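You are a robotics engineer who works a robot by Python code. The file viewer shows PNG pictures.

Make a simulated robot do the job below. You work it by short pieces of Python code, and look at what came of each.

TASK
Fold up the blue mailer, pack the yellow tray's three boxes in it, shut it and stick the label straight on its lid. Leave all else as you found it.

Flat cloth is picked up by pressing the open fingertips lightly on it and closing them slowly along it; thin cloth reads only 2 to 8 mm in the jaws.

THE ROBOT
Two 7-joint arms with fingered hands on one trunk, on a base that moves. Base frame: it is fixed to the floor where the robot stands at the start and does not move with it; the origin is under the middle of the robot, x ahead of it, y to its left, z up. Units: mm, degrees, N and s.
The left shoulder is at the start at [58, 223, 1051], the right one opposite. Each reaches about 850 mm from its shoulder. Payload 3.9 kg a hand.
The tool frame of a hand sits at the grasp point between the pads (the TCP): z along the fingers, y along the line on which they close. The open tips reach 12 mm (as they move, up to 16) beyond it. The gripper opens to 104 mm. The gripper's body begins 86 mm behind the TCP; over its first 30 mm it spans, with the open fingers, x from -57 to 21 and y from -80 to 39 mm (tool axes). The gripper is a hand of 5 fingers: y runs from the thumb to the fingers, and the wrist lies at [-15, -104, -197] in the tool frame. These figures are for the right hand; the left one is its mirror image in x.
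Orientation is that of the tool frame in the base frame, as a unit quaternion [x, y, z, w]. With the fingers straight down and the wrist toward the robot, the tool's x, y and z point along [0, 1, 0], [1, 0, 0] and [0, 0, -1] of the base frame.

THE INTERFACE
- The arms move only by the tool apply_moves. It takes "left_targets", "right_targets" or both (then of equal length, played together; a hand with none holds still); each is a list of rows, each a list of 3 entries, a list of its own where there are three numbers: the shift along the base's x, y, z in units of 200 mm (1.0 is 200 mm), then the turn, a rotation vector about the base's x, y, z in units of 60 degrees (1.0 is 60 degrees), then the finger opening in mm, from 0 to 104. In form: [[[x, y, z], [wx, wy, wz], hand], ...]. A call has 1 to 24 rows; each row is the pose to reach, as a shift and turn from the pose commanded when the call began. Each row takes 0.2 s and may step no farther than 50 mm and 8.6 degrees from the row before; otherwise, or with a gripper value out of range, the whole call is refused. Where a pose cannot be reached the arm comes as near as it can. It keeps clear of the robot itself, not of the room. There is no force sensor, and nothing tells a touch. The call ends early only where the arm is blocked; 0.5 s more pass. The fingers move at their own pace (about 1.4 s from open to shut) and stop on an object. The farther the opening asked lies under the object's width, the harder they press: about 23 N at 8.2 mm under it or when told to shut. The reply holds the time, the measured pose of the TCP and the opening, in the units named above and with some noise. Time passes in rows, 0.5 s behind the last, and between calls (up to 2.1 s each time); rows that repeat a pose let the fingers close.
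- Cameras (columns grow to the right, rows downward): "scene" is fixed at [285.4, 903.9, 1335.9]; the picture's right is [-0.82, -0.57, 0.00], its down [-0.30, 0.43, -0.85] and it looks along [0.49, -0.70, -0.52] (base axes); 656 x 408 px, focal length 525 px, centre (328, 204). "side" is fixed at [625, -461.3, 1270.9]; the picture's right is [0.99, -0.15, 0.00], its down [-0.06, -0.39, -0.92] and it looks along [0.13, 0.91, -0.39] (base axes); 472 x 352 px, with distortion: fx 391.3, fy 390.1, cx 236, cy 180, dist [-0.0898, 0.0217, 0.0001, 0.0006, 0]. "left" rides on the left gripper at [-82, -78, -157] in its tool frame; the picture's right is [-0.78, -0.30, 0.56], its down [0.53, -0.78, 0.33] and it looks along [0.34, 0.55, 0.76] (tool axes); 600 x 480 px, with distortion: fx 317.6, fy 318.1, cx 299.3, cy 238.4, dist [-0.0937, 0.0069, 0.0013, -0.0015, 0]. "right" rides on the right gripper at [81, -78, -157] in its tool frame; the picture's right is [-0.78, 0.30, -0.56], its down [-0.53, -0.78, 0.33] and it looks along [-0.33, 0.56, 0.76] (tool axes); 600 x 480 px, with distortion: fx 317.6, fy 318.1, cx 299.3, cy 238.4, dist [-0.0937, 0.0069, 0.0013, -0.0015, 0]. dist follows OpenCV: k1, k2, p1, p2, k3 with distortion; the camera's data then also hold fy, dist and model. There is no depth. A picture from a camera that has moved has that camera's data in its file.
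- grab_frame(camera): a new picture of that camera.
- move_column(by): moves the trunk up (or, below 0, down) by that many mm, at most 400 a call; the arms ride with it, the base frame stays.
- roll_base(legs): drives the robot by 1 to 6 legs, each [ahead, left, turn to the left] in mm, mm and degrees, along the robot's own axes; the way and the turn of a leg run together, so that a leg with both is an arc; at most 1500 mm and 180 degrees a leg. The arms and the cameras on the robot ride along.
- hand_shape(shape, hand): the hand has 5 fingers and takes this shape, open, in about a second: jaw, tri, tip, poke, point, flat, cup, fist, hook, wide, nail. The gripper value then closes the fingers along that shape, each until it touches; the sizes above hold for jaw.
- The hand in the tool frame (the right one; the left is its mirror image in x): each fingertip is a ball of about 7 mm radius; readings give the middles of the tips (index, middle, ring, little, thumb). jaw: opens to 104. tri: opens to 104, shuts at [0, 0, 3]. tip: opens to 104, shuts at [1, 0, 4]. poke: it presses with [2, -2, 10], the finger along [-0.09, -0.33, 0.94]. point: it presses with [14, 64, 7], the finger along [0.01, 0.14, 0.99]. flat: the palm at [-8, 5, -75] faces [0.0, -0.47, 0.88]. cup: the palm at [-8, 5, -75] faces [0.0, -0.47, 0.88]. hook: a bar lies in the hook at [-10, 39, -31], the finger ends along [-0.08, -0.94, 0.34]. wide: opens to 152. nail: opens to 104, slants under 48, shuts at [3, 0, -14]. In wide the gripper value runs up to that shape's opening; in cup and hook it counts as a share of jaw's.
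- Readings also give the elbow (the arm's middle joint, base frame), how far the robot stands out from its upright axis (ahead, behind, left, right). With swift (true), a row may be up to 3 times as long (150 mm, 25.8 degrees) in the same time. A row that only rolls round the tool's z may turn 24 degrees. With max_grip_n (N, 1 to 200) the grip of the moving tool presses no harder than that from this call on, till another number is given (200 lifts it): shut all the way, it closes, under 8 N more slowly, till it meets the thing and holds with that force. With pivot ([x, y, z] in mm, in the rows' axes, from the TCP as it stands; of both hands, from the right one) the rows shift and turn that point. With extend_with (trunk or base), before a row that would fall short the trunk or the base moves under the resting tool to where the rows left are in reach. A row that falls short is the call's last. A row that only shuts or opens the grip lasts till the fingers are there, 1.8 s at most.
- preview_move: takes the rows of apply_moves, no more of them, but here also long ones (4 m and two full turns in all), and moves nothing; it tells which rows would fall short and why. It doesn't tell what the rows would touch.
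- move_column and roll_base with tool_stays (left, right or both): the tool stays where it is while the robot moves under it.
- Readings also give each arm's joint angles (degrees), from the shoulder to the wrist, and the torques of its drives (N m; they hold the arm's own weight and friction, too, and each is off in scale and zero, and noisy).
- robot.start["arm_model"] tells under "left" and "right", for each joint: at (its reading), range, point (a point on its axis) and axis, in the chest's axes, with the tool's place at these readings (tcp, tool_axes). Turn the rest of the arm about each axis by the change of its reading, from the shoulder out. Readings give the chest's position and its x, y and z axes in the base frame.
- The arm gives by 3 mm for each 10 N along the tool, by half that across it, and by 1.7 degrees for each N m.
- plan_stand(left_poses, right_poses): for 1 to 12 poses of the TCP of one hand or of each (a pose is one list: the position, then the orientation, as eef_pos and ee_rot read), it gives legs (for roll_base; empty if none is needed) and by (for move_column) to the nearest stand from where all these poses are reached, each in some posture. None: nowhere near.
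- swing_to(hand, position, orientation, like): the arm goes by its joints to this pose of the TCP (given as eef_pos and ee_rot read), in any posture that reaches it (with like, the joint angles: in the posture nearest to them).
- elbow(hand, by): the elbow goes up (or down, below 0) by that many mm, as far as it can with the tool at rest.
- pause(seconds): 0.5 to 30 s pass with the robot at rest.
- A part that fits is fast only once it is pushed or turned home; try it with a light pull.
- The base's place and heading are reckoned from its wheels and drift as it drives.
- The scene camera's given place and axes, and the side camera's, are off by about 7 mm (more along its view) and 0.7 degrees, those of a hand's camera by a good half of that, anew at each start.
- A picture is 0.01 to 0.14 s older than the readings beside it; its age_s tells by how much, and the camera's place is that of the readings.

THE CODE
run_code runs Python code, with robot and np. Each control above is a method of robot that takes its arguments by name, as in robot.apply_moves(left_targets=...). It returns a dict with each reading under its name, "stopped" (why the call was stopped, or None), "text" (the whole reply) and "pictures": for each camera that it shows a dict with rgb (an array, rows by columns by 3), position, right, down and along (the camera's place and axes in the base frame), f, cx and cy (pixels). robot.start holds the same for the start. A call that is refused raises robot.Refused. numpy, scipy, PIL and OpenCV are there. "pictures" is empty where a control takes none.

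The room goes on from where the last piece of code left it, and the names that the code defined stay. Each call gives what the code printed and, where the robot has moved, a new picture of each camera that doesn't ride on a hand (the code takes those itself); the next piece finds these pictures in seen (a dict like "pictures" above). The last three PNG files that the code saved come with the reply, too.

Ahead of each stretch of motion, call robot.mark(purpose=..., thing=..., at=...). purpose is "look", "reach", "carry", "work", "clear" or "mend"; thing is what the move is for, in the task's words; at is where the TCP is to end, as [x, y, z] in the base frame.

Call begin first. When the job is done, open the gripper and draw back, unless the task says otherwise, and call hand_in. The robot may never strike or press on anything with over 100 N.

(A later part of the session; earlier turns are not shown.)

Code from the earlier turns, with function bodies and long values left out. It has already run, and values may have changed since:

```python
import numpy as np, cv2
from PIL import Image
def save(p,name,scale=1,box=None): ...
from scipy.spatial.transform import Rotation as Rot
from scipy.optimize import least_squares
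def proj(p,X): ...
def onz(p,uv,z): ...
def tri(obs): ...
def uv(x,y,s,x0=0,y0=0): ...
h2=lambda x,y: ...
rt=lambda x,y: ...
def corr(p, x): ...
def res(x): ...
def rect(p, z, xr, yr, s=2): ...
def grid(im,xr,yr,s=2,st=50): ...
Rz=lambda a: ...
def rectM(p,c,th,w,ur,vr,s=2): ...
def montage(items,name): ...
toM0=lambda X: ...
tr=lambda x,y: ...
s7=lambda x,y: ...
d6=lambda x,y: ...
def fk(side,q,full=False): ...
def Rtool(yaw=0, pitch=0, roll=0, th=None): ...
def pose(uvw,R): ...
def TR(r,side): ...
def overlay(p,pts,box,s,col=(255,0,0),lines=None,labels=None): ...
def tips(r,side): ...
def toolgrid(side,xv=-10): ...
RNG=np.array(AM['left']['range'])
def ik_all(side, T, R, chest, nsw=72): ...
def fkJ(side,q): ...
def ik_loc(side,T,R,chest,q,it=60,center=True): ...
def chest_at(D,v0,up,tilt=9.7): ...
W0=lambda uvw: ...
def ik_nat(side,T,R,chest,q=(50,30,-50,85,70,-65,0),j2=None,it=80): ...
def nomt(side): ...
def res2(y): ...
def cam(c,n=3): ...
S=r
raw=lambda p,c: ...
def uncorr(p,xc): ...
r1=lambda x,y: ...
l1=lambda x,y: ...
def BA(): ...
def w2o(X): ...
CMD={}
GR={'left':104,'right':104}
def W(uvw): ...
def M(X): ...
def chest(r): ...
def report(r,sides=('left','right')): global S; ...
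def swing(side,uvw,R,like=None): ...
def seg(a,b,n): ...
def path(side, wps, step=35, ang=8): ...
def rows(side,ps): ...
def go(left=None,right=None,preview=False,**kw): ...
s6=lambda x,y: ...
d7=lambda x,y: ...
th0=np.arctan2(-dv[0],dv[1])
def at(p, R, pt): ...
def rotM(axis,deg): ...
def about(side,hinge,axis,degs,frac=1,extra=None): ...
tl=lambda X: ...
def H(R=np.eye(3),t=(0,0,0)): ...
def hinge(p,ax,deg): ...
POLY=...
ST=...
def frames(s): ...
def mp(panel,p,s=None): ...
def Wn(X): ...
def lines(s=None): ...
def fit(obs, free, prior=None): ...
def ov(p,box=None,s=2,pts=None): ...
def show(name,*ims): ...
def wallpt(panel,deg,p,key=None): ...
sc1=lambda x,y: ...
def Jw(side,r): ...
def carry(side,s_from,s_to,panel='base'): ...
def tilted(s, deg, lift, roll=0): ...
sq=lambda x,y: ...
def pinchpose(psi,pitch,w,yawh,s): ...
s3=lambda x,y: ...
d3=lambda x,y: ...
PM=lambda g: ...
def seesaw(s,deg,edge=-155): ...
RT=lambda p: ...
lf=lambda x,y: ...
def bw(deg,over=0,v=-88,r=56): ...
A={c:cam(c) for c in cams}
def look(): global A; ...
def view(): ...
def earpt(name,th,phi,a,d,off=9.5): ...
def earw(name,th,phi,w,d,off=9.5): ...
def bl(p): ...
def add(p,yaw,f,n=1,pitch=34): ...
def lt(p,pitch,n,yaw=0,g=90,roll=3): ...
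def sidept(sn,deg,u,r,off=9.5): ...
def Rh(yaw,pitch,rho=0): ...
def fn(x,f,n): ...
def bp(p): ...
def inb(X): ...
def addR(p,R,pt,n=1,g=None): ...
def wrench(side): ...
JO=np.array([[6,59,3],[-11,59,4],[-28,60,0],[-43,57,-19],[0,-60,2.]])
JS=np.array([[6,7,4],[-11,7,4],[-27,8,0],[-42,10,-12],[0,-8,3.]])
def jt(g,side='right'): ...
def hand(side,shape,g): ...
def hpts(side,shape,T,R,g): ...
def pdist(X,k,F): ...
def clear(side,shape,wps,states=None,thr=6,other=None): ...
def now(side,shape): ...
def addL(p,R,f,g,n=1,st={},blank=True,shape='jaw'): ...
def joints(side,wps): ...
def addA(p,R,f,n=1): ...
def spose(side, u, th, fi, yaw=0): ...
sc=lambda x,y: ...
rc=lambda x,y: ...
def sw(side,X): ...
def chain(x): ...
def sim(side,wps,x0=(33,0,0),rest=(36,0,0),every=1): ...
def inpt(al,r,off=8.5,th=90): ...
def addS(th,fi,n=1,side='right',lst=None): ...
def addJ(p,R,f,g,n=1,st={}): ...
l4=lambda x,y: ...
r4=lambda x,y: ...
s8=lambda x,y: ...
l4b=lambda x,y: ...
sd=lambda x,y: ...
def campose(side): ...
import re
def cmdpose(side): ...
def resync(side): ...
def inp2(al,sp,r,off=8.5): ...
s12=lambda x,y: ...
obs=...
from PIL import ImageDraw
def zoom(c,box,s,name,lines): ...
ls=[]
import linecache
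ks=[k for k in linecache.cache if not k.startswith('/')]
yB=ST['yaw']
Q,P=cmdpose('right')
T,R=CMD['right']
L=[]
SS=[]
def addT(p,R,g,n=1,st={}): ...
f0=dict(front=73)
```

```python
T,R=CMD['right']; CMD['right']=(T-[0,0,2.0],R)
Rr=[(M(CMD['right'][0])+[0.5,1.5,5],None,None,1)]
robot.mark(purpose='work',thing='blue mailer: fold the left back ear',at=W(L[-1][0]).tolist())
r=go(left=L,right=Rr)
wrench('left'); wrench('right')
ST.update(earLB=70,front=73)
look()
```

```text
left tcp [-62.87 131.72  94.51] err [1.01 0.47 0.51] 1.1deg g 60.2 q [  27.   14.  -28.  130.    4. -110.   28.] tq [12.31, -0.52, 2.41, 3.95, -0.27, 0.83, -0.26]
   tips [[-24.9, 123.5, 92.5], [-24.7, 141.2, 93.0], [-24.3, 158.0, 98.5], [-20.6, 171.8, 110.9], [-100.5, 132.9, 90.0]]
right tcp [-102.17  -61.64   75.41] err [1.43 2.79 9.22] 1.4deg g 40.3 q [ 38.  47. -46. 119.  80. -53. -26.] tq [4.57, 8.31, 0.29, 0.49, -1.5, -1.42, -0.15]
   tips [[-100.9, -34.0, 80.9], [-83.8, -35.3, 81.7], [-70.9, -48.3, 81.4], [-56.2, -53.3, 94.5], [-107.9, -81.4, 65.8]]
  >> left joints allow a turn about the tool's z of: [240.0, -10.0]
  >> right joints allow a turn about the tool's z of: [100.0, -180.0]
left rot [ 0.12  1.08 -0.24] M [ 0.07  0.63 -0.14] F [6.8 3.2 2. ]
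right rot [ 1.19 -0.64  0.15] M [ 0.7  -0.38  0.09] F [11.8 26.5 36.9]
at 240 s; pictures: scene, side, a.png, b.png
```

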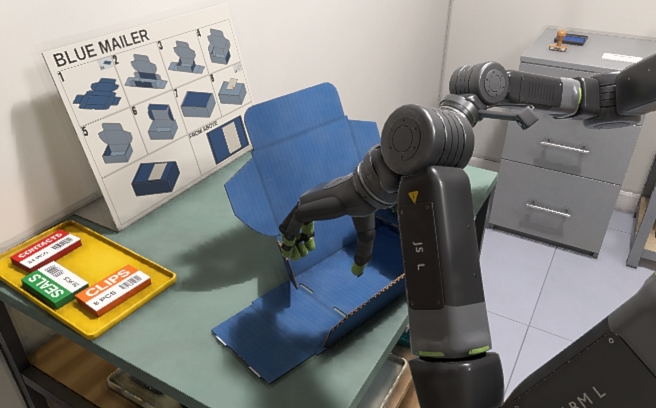

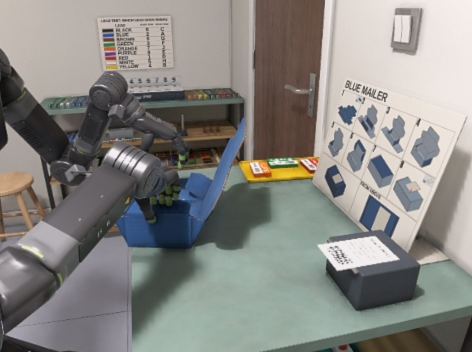

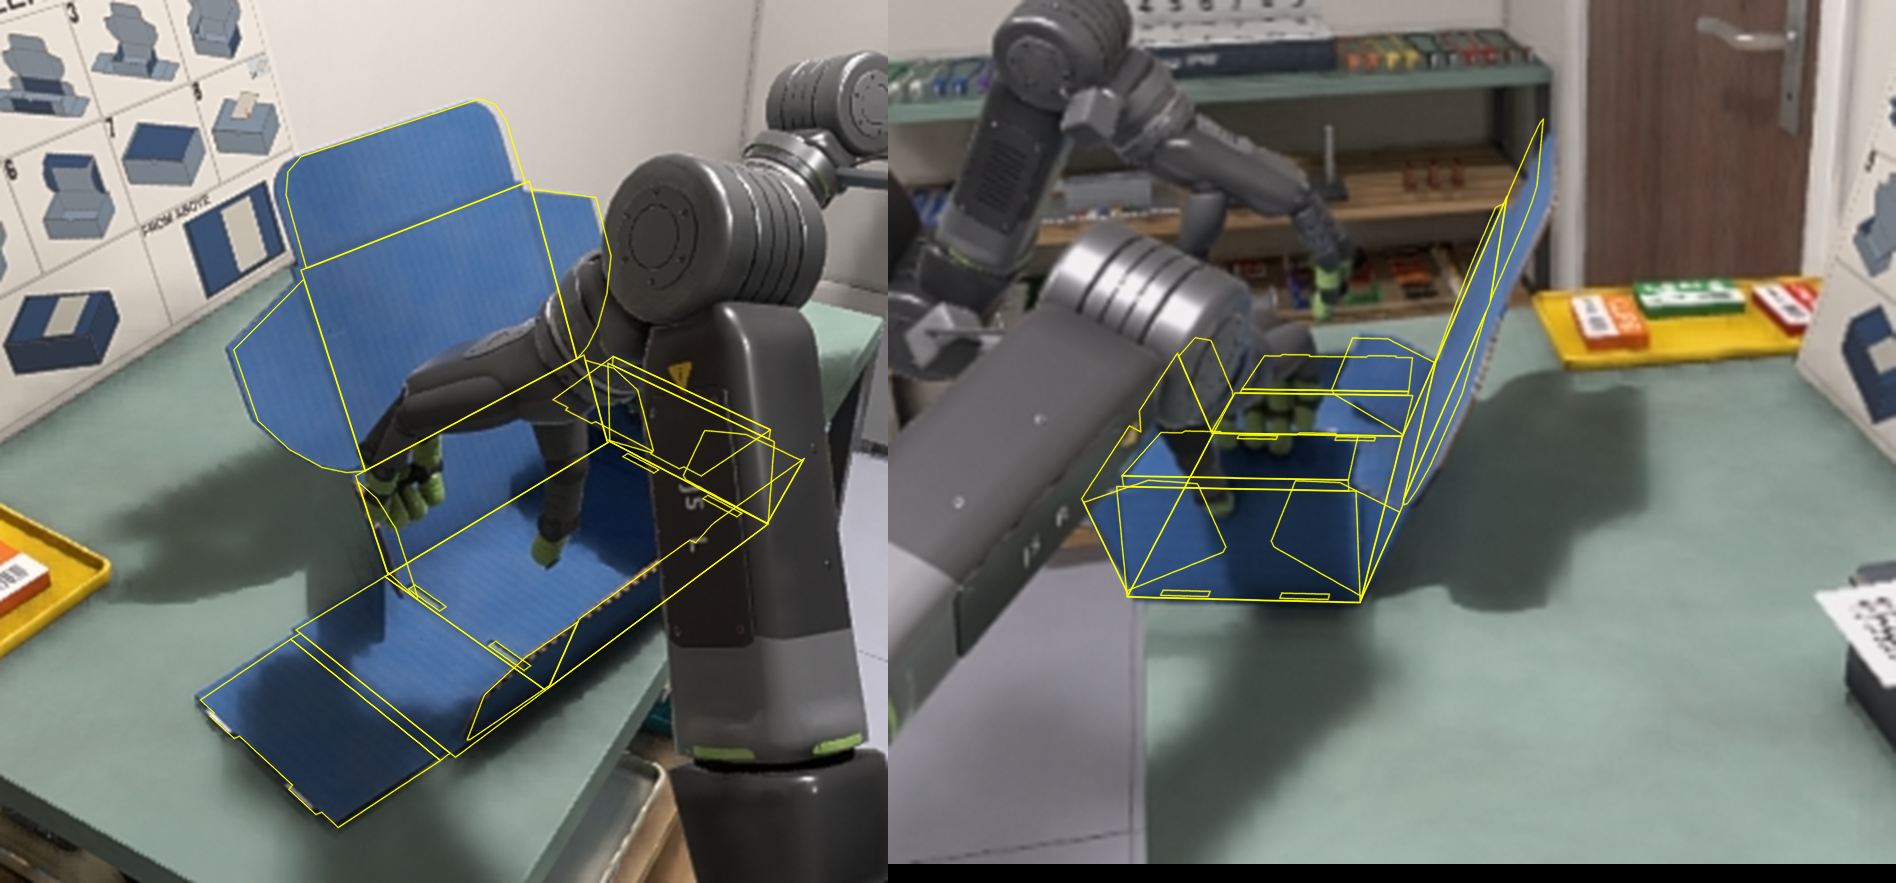

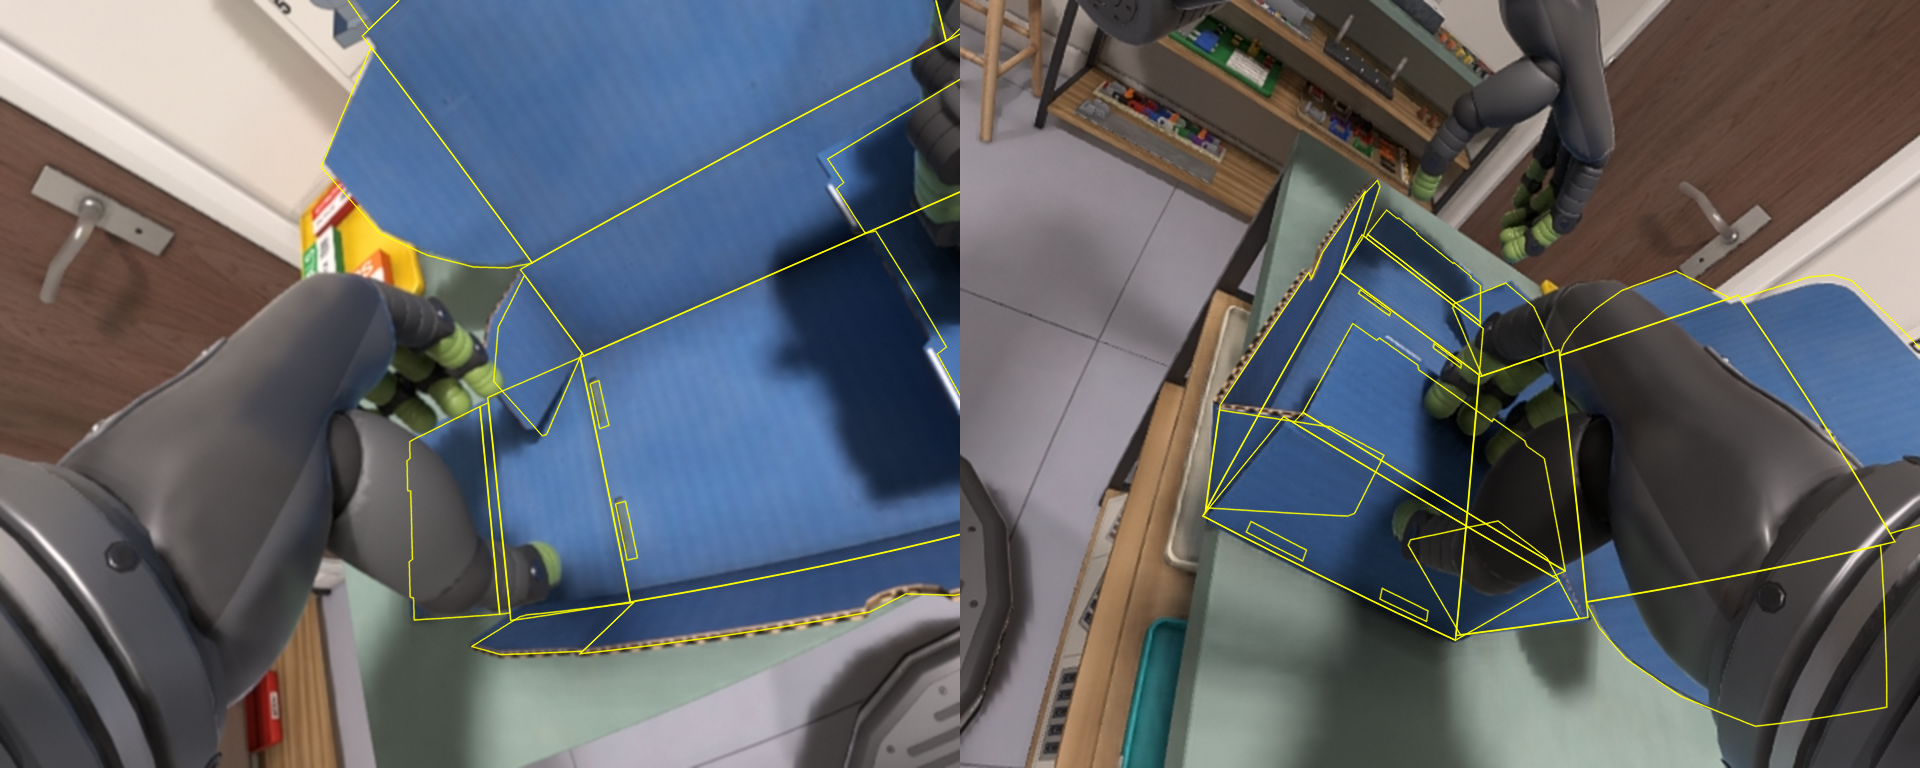

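```python
robot.mark(purpose='reach',thing='blue mailer: front wall and left back ear',at=W(L[-1][0]).tolist())
r=robot.hand_shape(shape='wide',hand='left'); GR['left']=152; report(r)
print(S['left_fingertips'], RNG.tolist())
look()
save(A['left'],'l.png',4,(200,100,600,440))
```

```text
left tcp [-62.97 131.62  94.31] err [0.9  0.38 0.31] 1.1deg g 150.3 q [  27.   14.  -28.  130.    4. -110.   28.] tq [11.81, -0.2, 2.6, 3.99, -0.34, 1.03, -0.18]
   tips [[19.1, 122.0, 112.0], [16.2, 139.4, 110.7], [15.5, 154.3, 112.5], [10.6, 172.2, 133.5], [-145.5, 134.5, 103.2]]
right tcp [-102.17  -61.64   75.41] err [1.43 2.79 9.22] 1.5deg g 40.3 q [ 38.  47. -46. 119.  80. -53. -26.] tq [5.23, 7.61, 0.18, 0.43, -1.58, -1.46, -0.1]
   tips [[-100.9, -34.0, 81.0], [-83.8, -35.4, 81.7], [-70.9, -48.3, 81.5], [-56.2, -53.4, 94.5], [-107.9, -81.4, 65.7]]
[[-5.8, 83.2, -13.8], [11.4, 79.6, -11.8], [26.3, 78.4, -12.8], [45.1, 73.9, -33.1], [0.5, -82.0, -13.1]] [[-66.0, 170.0], [-23.0, 147.0], [-147.0, 147.0], [2.0, 144.0], [-164.0, 164.0], [-115.0, 115.0], [-172.0, 172.0]]
at 240 s; pictures: scene, side, a.png, b.png, l.png
```

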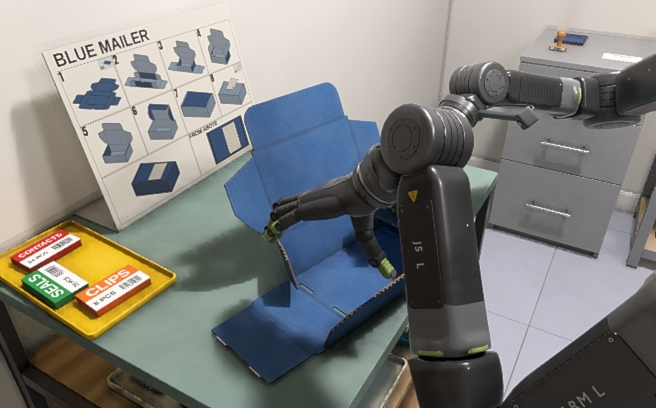

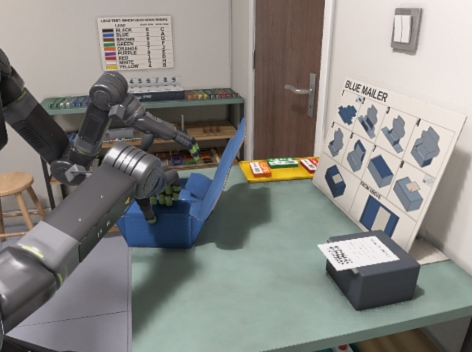

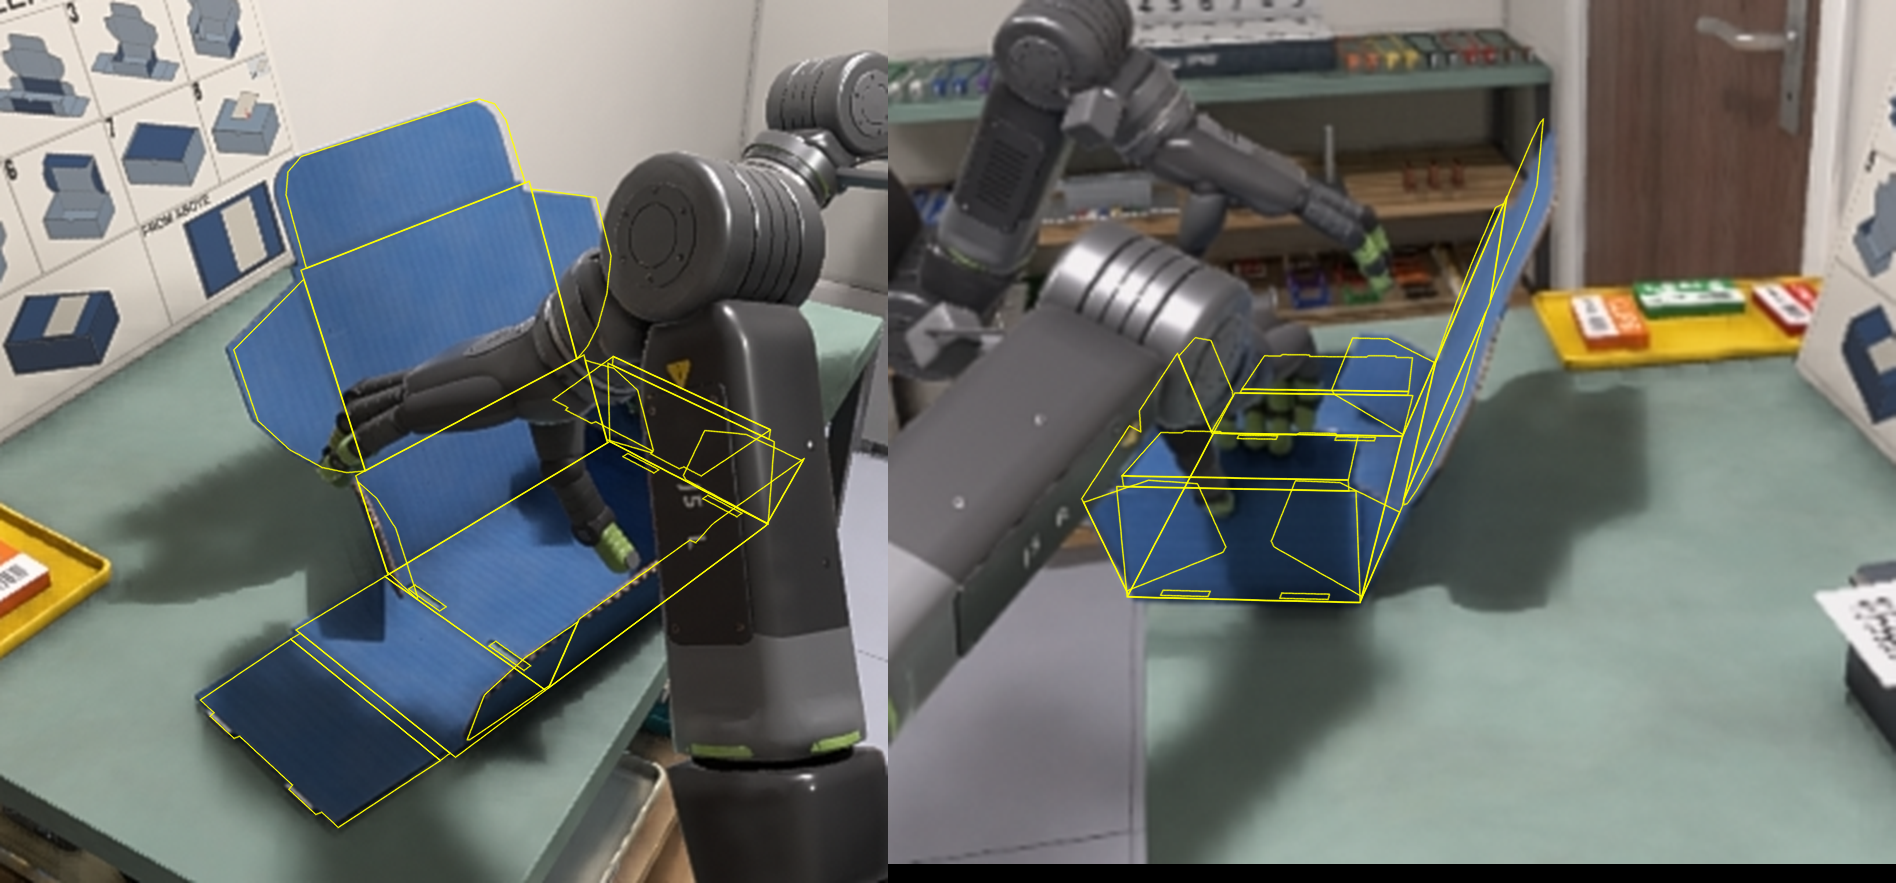

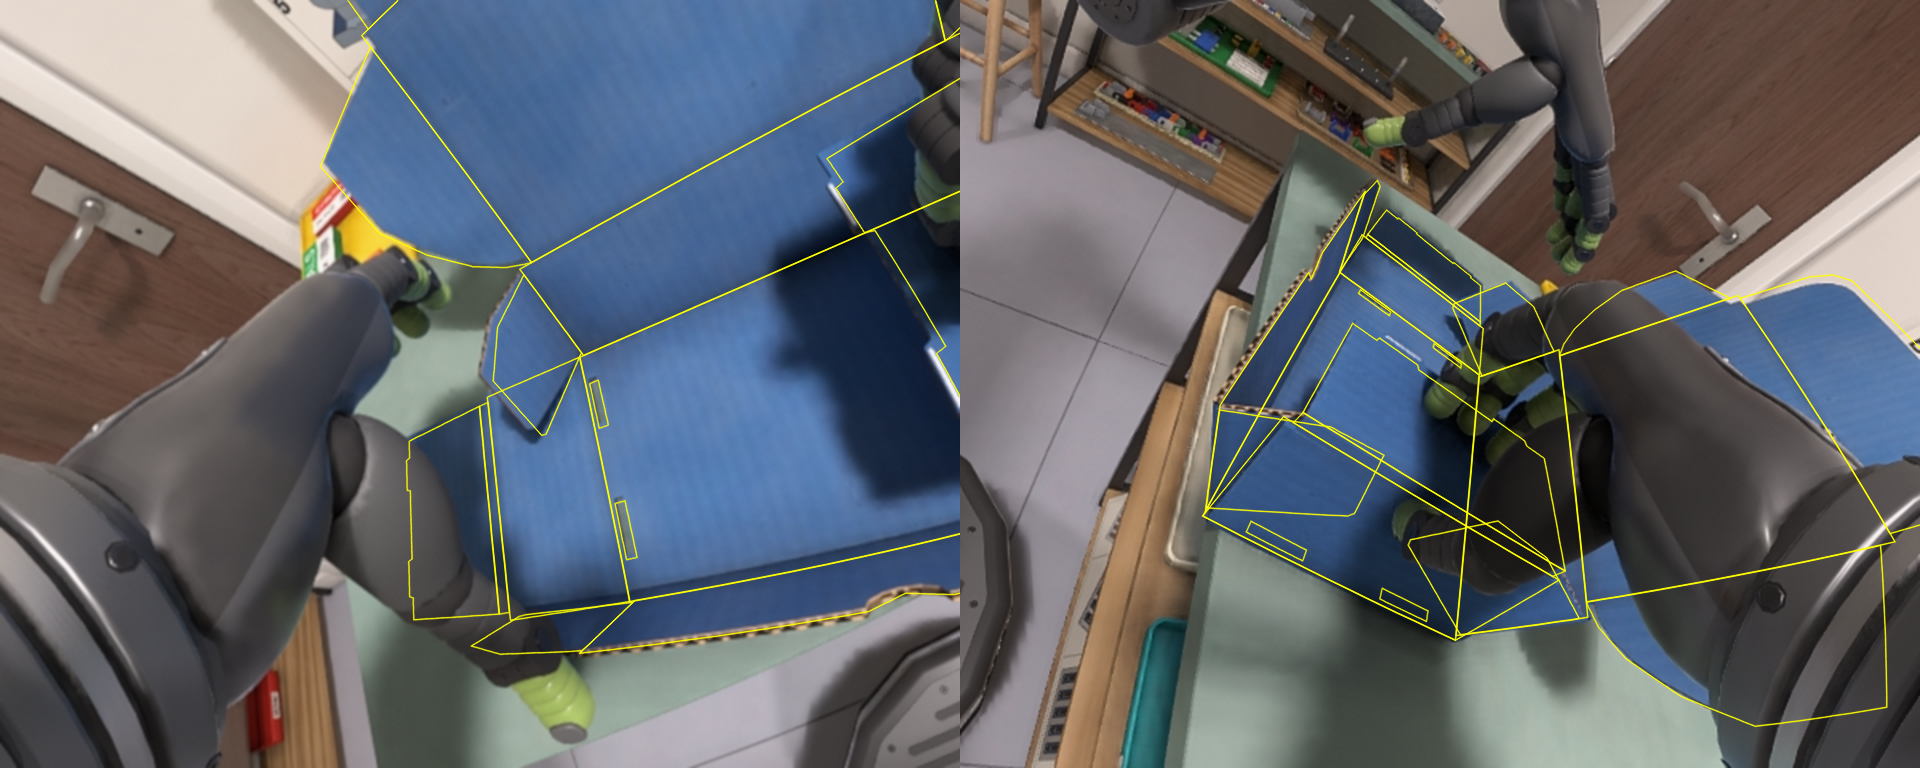

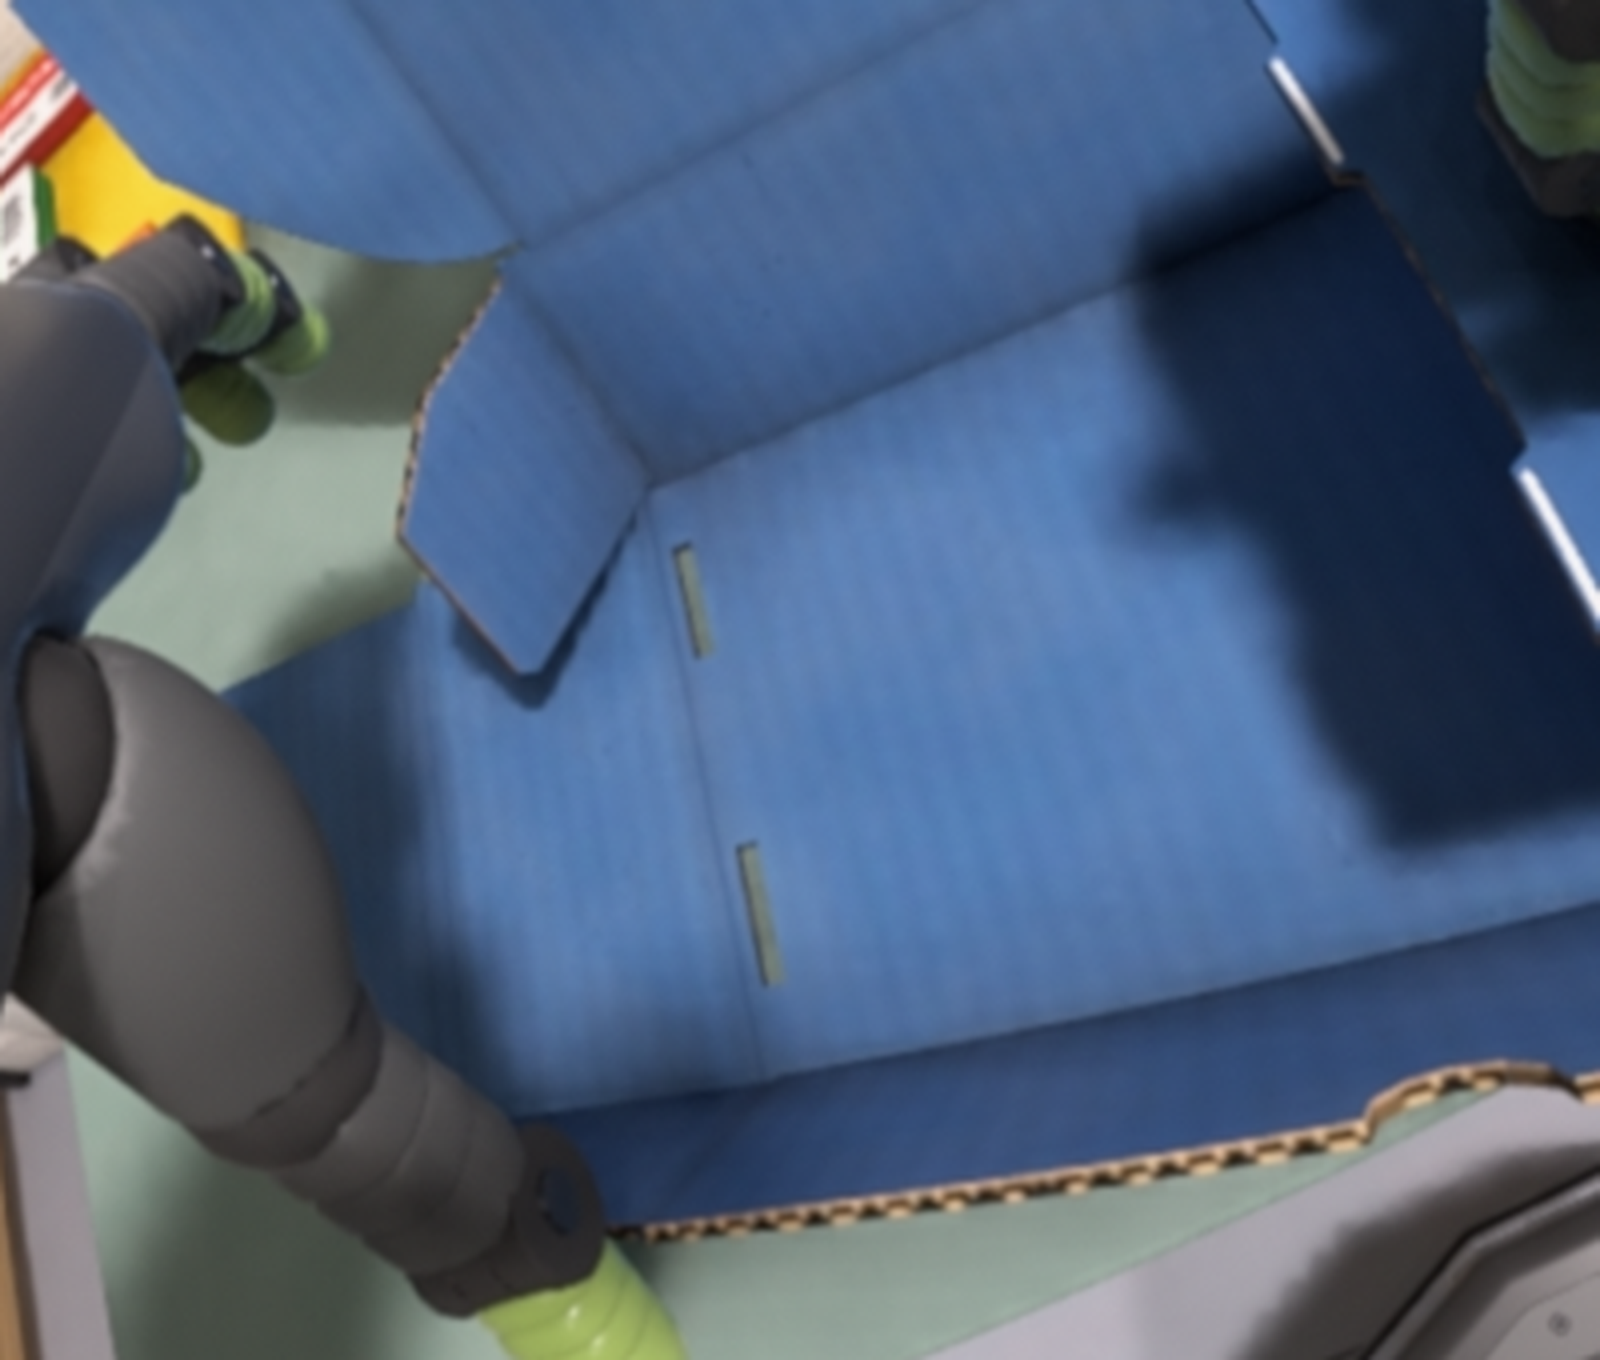

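```python
l4c=lambda x,y:np.array(uv(x,y,4,200,100)); P=A['left']
obs=[(P,l4c(424,398),'earLB',(129.5,142.5,-1)),(P,l4c(400,537),'earLB',(116.5,166.7,-1)),(P,l4c(520,677),'earLB',(73,166.7,-1)),(P,l4c(523,247),'back',(135.5,97)),(P,l4c(650,489),'base',(68,107)),
(P,l4c(692,600),'base',(35,101.7)),(P,l4c(762,913),'base',(-35,101.7)),(P,l4c(1367,1135),'front',(-134,11,-1)),(P,l4c(765,1080),'base',(-68,107))]
fit(obs,['u','v','yaw','back','front','earLB']); yB=ST['yaw']
for a,b in ((131.5,104.5),(129.5,142.5),(116.5,166.7)): print(inb(mp('earLB',(a,b,-1))).round(1))
def rows(side,ps):
    T0,R0=CMD[side]
    return [[[float(a) for a in (T-T0)/200],[float(a) for a in np.degrees(Rot.from_matrix(R@R0.T).as_rotvec())/60],float(np.clip(g,0,152 if S[side+'_shape']=='wide' else 104))] for T,R,g in ps]
WO=np.array([[5.8,83.2,-13.8],[-11.4,79.6,-11.8],[-26.3,78.4,-12.8],[-45.1,73.9,-33.1],[-0.5,-82,-13.1]])
def jt(g,side='right'):
    if g<=104: t=JS+(JO-JS)*g/104
    else:
        k=(g-104)/46.3; t=JO+(WO-JO)*k; t[:,2]+=4*k*(1-k)*2.0
    return t*[-1,1,1] if side=='left' else t
def wpose(gp,thumb_u,thumb_w,yaw,rho=2):
    # groove between index and middle at blank point gp; thumb tip at given blank u and height
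    def f(x):
        R=Rh(ST['yaw']+yaw,x[0],rho); t=jt(x[1],'left'); T=at(bp(gp),R,(t[0]+t[1])/2); th=inb(T+Rz(th0).T@R@t[4])[0]; return [th[0]-thumb_u,th[2]-thumb_w]
    x=least_squares(f,[8,110]).x; R=Rh(ST['yaw']+yaw,x[0],rho); t=jt(x[1],'left'); T=at(bp(gp),R,(t[0]+t[1])/2)
    print('pitch %.1f g %.1f'%tuple(x),inb(T+t@(Rz(th0).T@R).T).round(1).tolist()); return T,R,float(x[1])
def eargp(th,phi,a=55,d=50,off=6):
    s_=dict(ST,back=th,earLB=phi); return inb(mp('earLB',(68+a+off*.88,104.5+d+off*.47,-1),s_))[0]
CMD['left']=TR(S,'left')
gp=eargp(ST['back'],ST['earLB']); print(gp)
L=[wpose(gp+[-2,0,14],-99,68,18)+(2,),wpose(gp+[0,0,5],-96,55,18)+(2,)]
clear('left','jaw',L,thr=10,other=now('right','jaw')); joints('left',L); go(left=L,preview=True)
```

```text
{'u': -69.3, 'v': 21.2, 'yaw': -15.7, 'back': 65.8, 'front': 71.0, 'earLB': 64.2} res [[-0.4, 1.5], [0.2, -0.3], [0.2, -1.0], [0.6, -0.7], [-1.3, -1.2], [0.0, -0.1], [-0.8, -0.3], [0.0, -0.0], [0.7, 2.5]]
[[ 94.5 105.4  57.7]]
[[ 62.4 121.9  69.9]]
[[ 37.2 132.5  67. ]]
[ 49.76 128.38  74.31]
pitch 7.6 g 142.7 [[51.7, 120.6, 89.1], [43.8, 136.1, 87.5], [38.1, 150.3, 89.4], [26.2, 164.8, 109.4], [-99.0, 79.0, 68.0]]
pitch 9.1 g 142.2 [[53.7, 120.6, 80.1], [45.8, 136.2, 78.5], [40.1, 150.3, 80.4], [27.7, 164.6, 100.1], [-96.0, 79.5, 55.0]]
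0 wp 0 {}
1 wp 0 {'front': (1.9, 't2')}
2 wp 1 {'front': (-1.3, 't2'), 'earLB': (8.3, 'i2')}
3 wp 1 {'front': (-4.3, 't2'), 'earLB': (3.9, 'i2')}
0 [43, 35, -52, 130, 18, -101, 59] 0.0 [-277.  396.  145.]
1 [61, 42, -78, 130, 22, -94, 81] 0.0 [-244.  428.  222.]
2 [66, 43, -84, 130, 22, -92, 85] 0.0 [-237.  430.  238.]
3 [64, 42, -83, 129, 20, -91, 85] 0.0 [-241.  429.  230.]
4 rows: every row is in reach
left fingertips at the last pose, as now bent (base frame): [[672.0, 447.0, 908.0], [670.0, 464.0, 905.0], [665.0, 480.0, 907.0], [655.0, 496.0, 927.0], [511.0, 434.0, 881.0]]
at 240 s; pictures: scene, side
```

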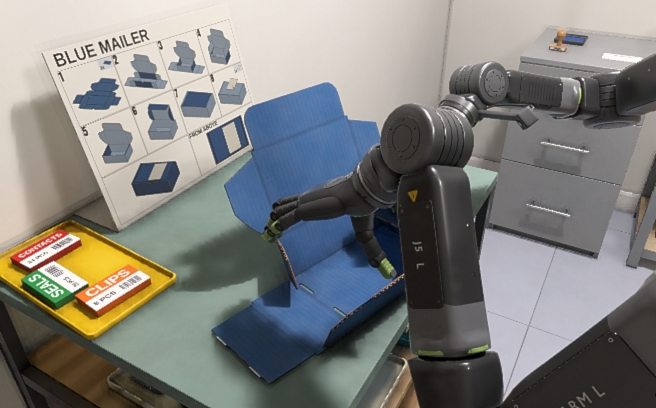

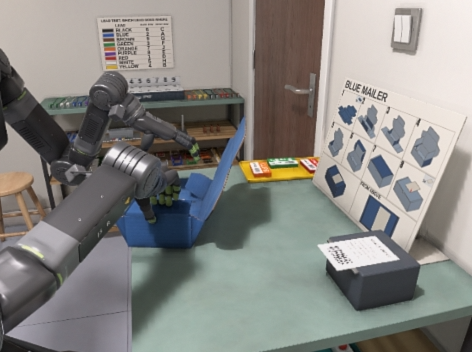

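```python
robot.mark(purpose='reach',thing='blue mailer: front wall and left back ear',at=W(L[-1][0]).tolist())
r=go(left=L)
print(S['left_fingertips']); print(inb(M(tips(S,'left'))).round(1).tolist())
wrench('left'); wrench('right')
ST.update(front=75)
look(); save(A['left'],'l.png',4,(200,100,600,440))
```

```text
left tcp [-64.48 126.94  60.81] err [-2.85  0.59  2.59] 0.7deg g 143.1 q [ 19.  16. -31. 130.  -5. -99.  34.] tq [9.87, -0.08, 2.5, 3.47, -0.44, 1.18, -0.14]
   tips [[10.0, 122.6, 82.3], [10.8, 140.7, 81.6], [10.3, 154.9, 86.1], [1.5, 172.3, 106.5], [-146.5, 124.8, 59.4]]
right tcp [-102.49  -61.81   75.41] err [1.11 2.62 9.22] 1.5deg g 40.3 q [ 38.  47. -46. 119.  80. -53. -26.] tq [5.11, 7.93, 0.4, 0.56, -1.32, -1.58, -0.14]
   tips [[-101.2, -34.2, 81.0], [-84.1, -35.5, 81.7], [-71.3, -48.5, 81.5], [-56.5, -53.5, 94.5], [-108.2, -81.6, 65.7]]
  >> left joints allow a turn about the tool's z of: [260.0, -50.0]
[[-6.8, 76.7, -10.3], [11.3, 78.0, -8.9], [25.6, 78.7, -13.0], [43.8, 73.7, -33.9], [1.1, -81.3, -10.9]]
[[49.0, 119.0, 82.3], [44.8, 136.7, 81.6], [40.5, 150.2, 86.1], [27.3, 164.6, 106.5], [-102.3, 78.8, 59.4]]
left rot [-0.53  0.5   0.03] M [-0.31  0.29  0.02] F [-17.5   4.3   7.5]
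right rot [ 1.31 -0.66  0.15] M [ 0.77 -0.39  0.09] F [ 9.7 25.5 36.7]
at 242 s; pictures: scene, side, a.png, b.png, l.png
```

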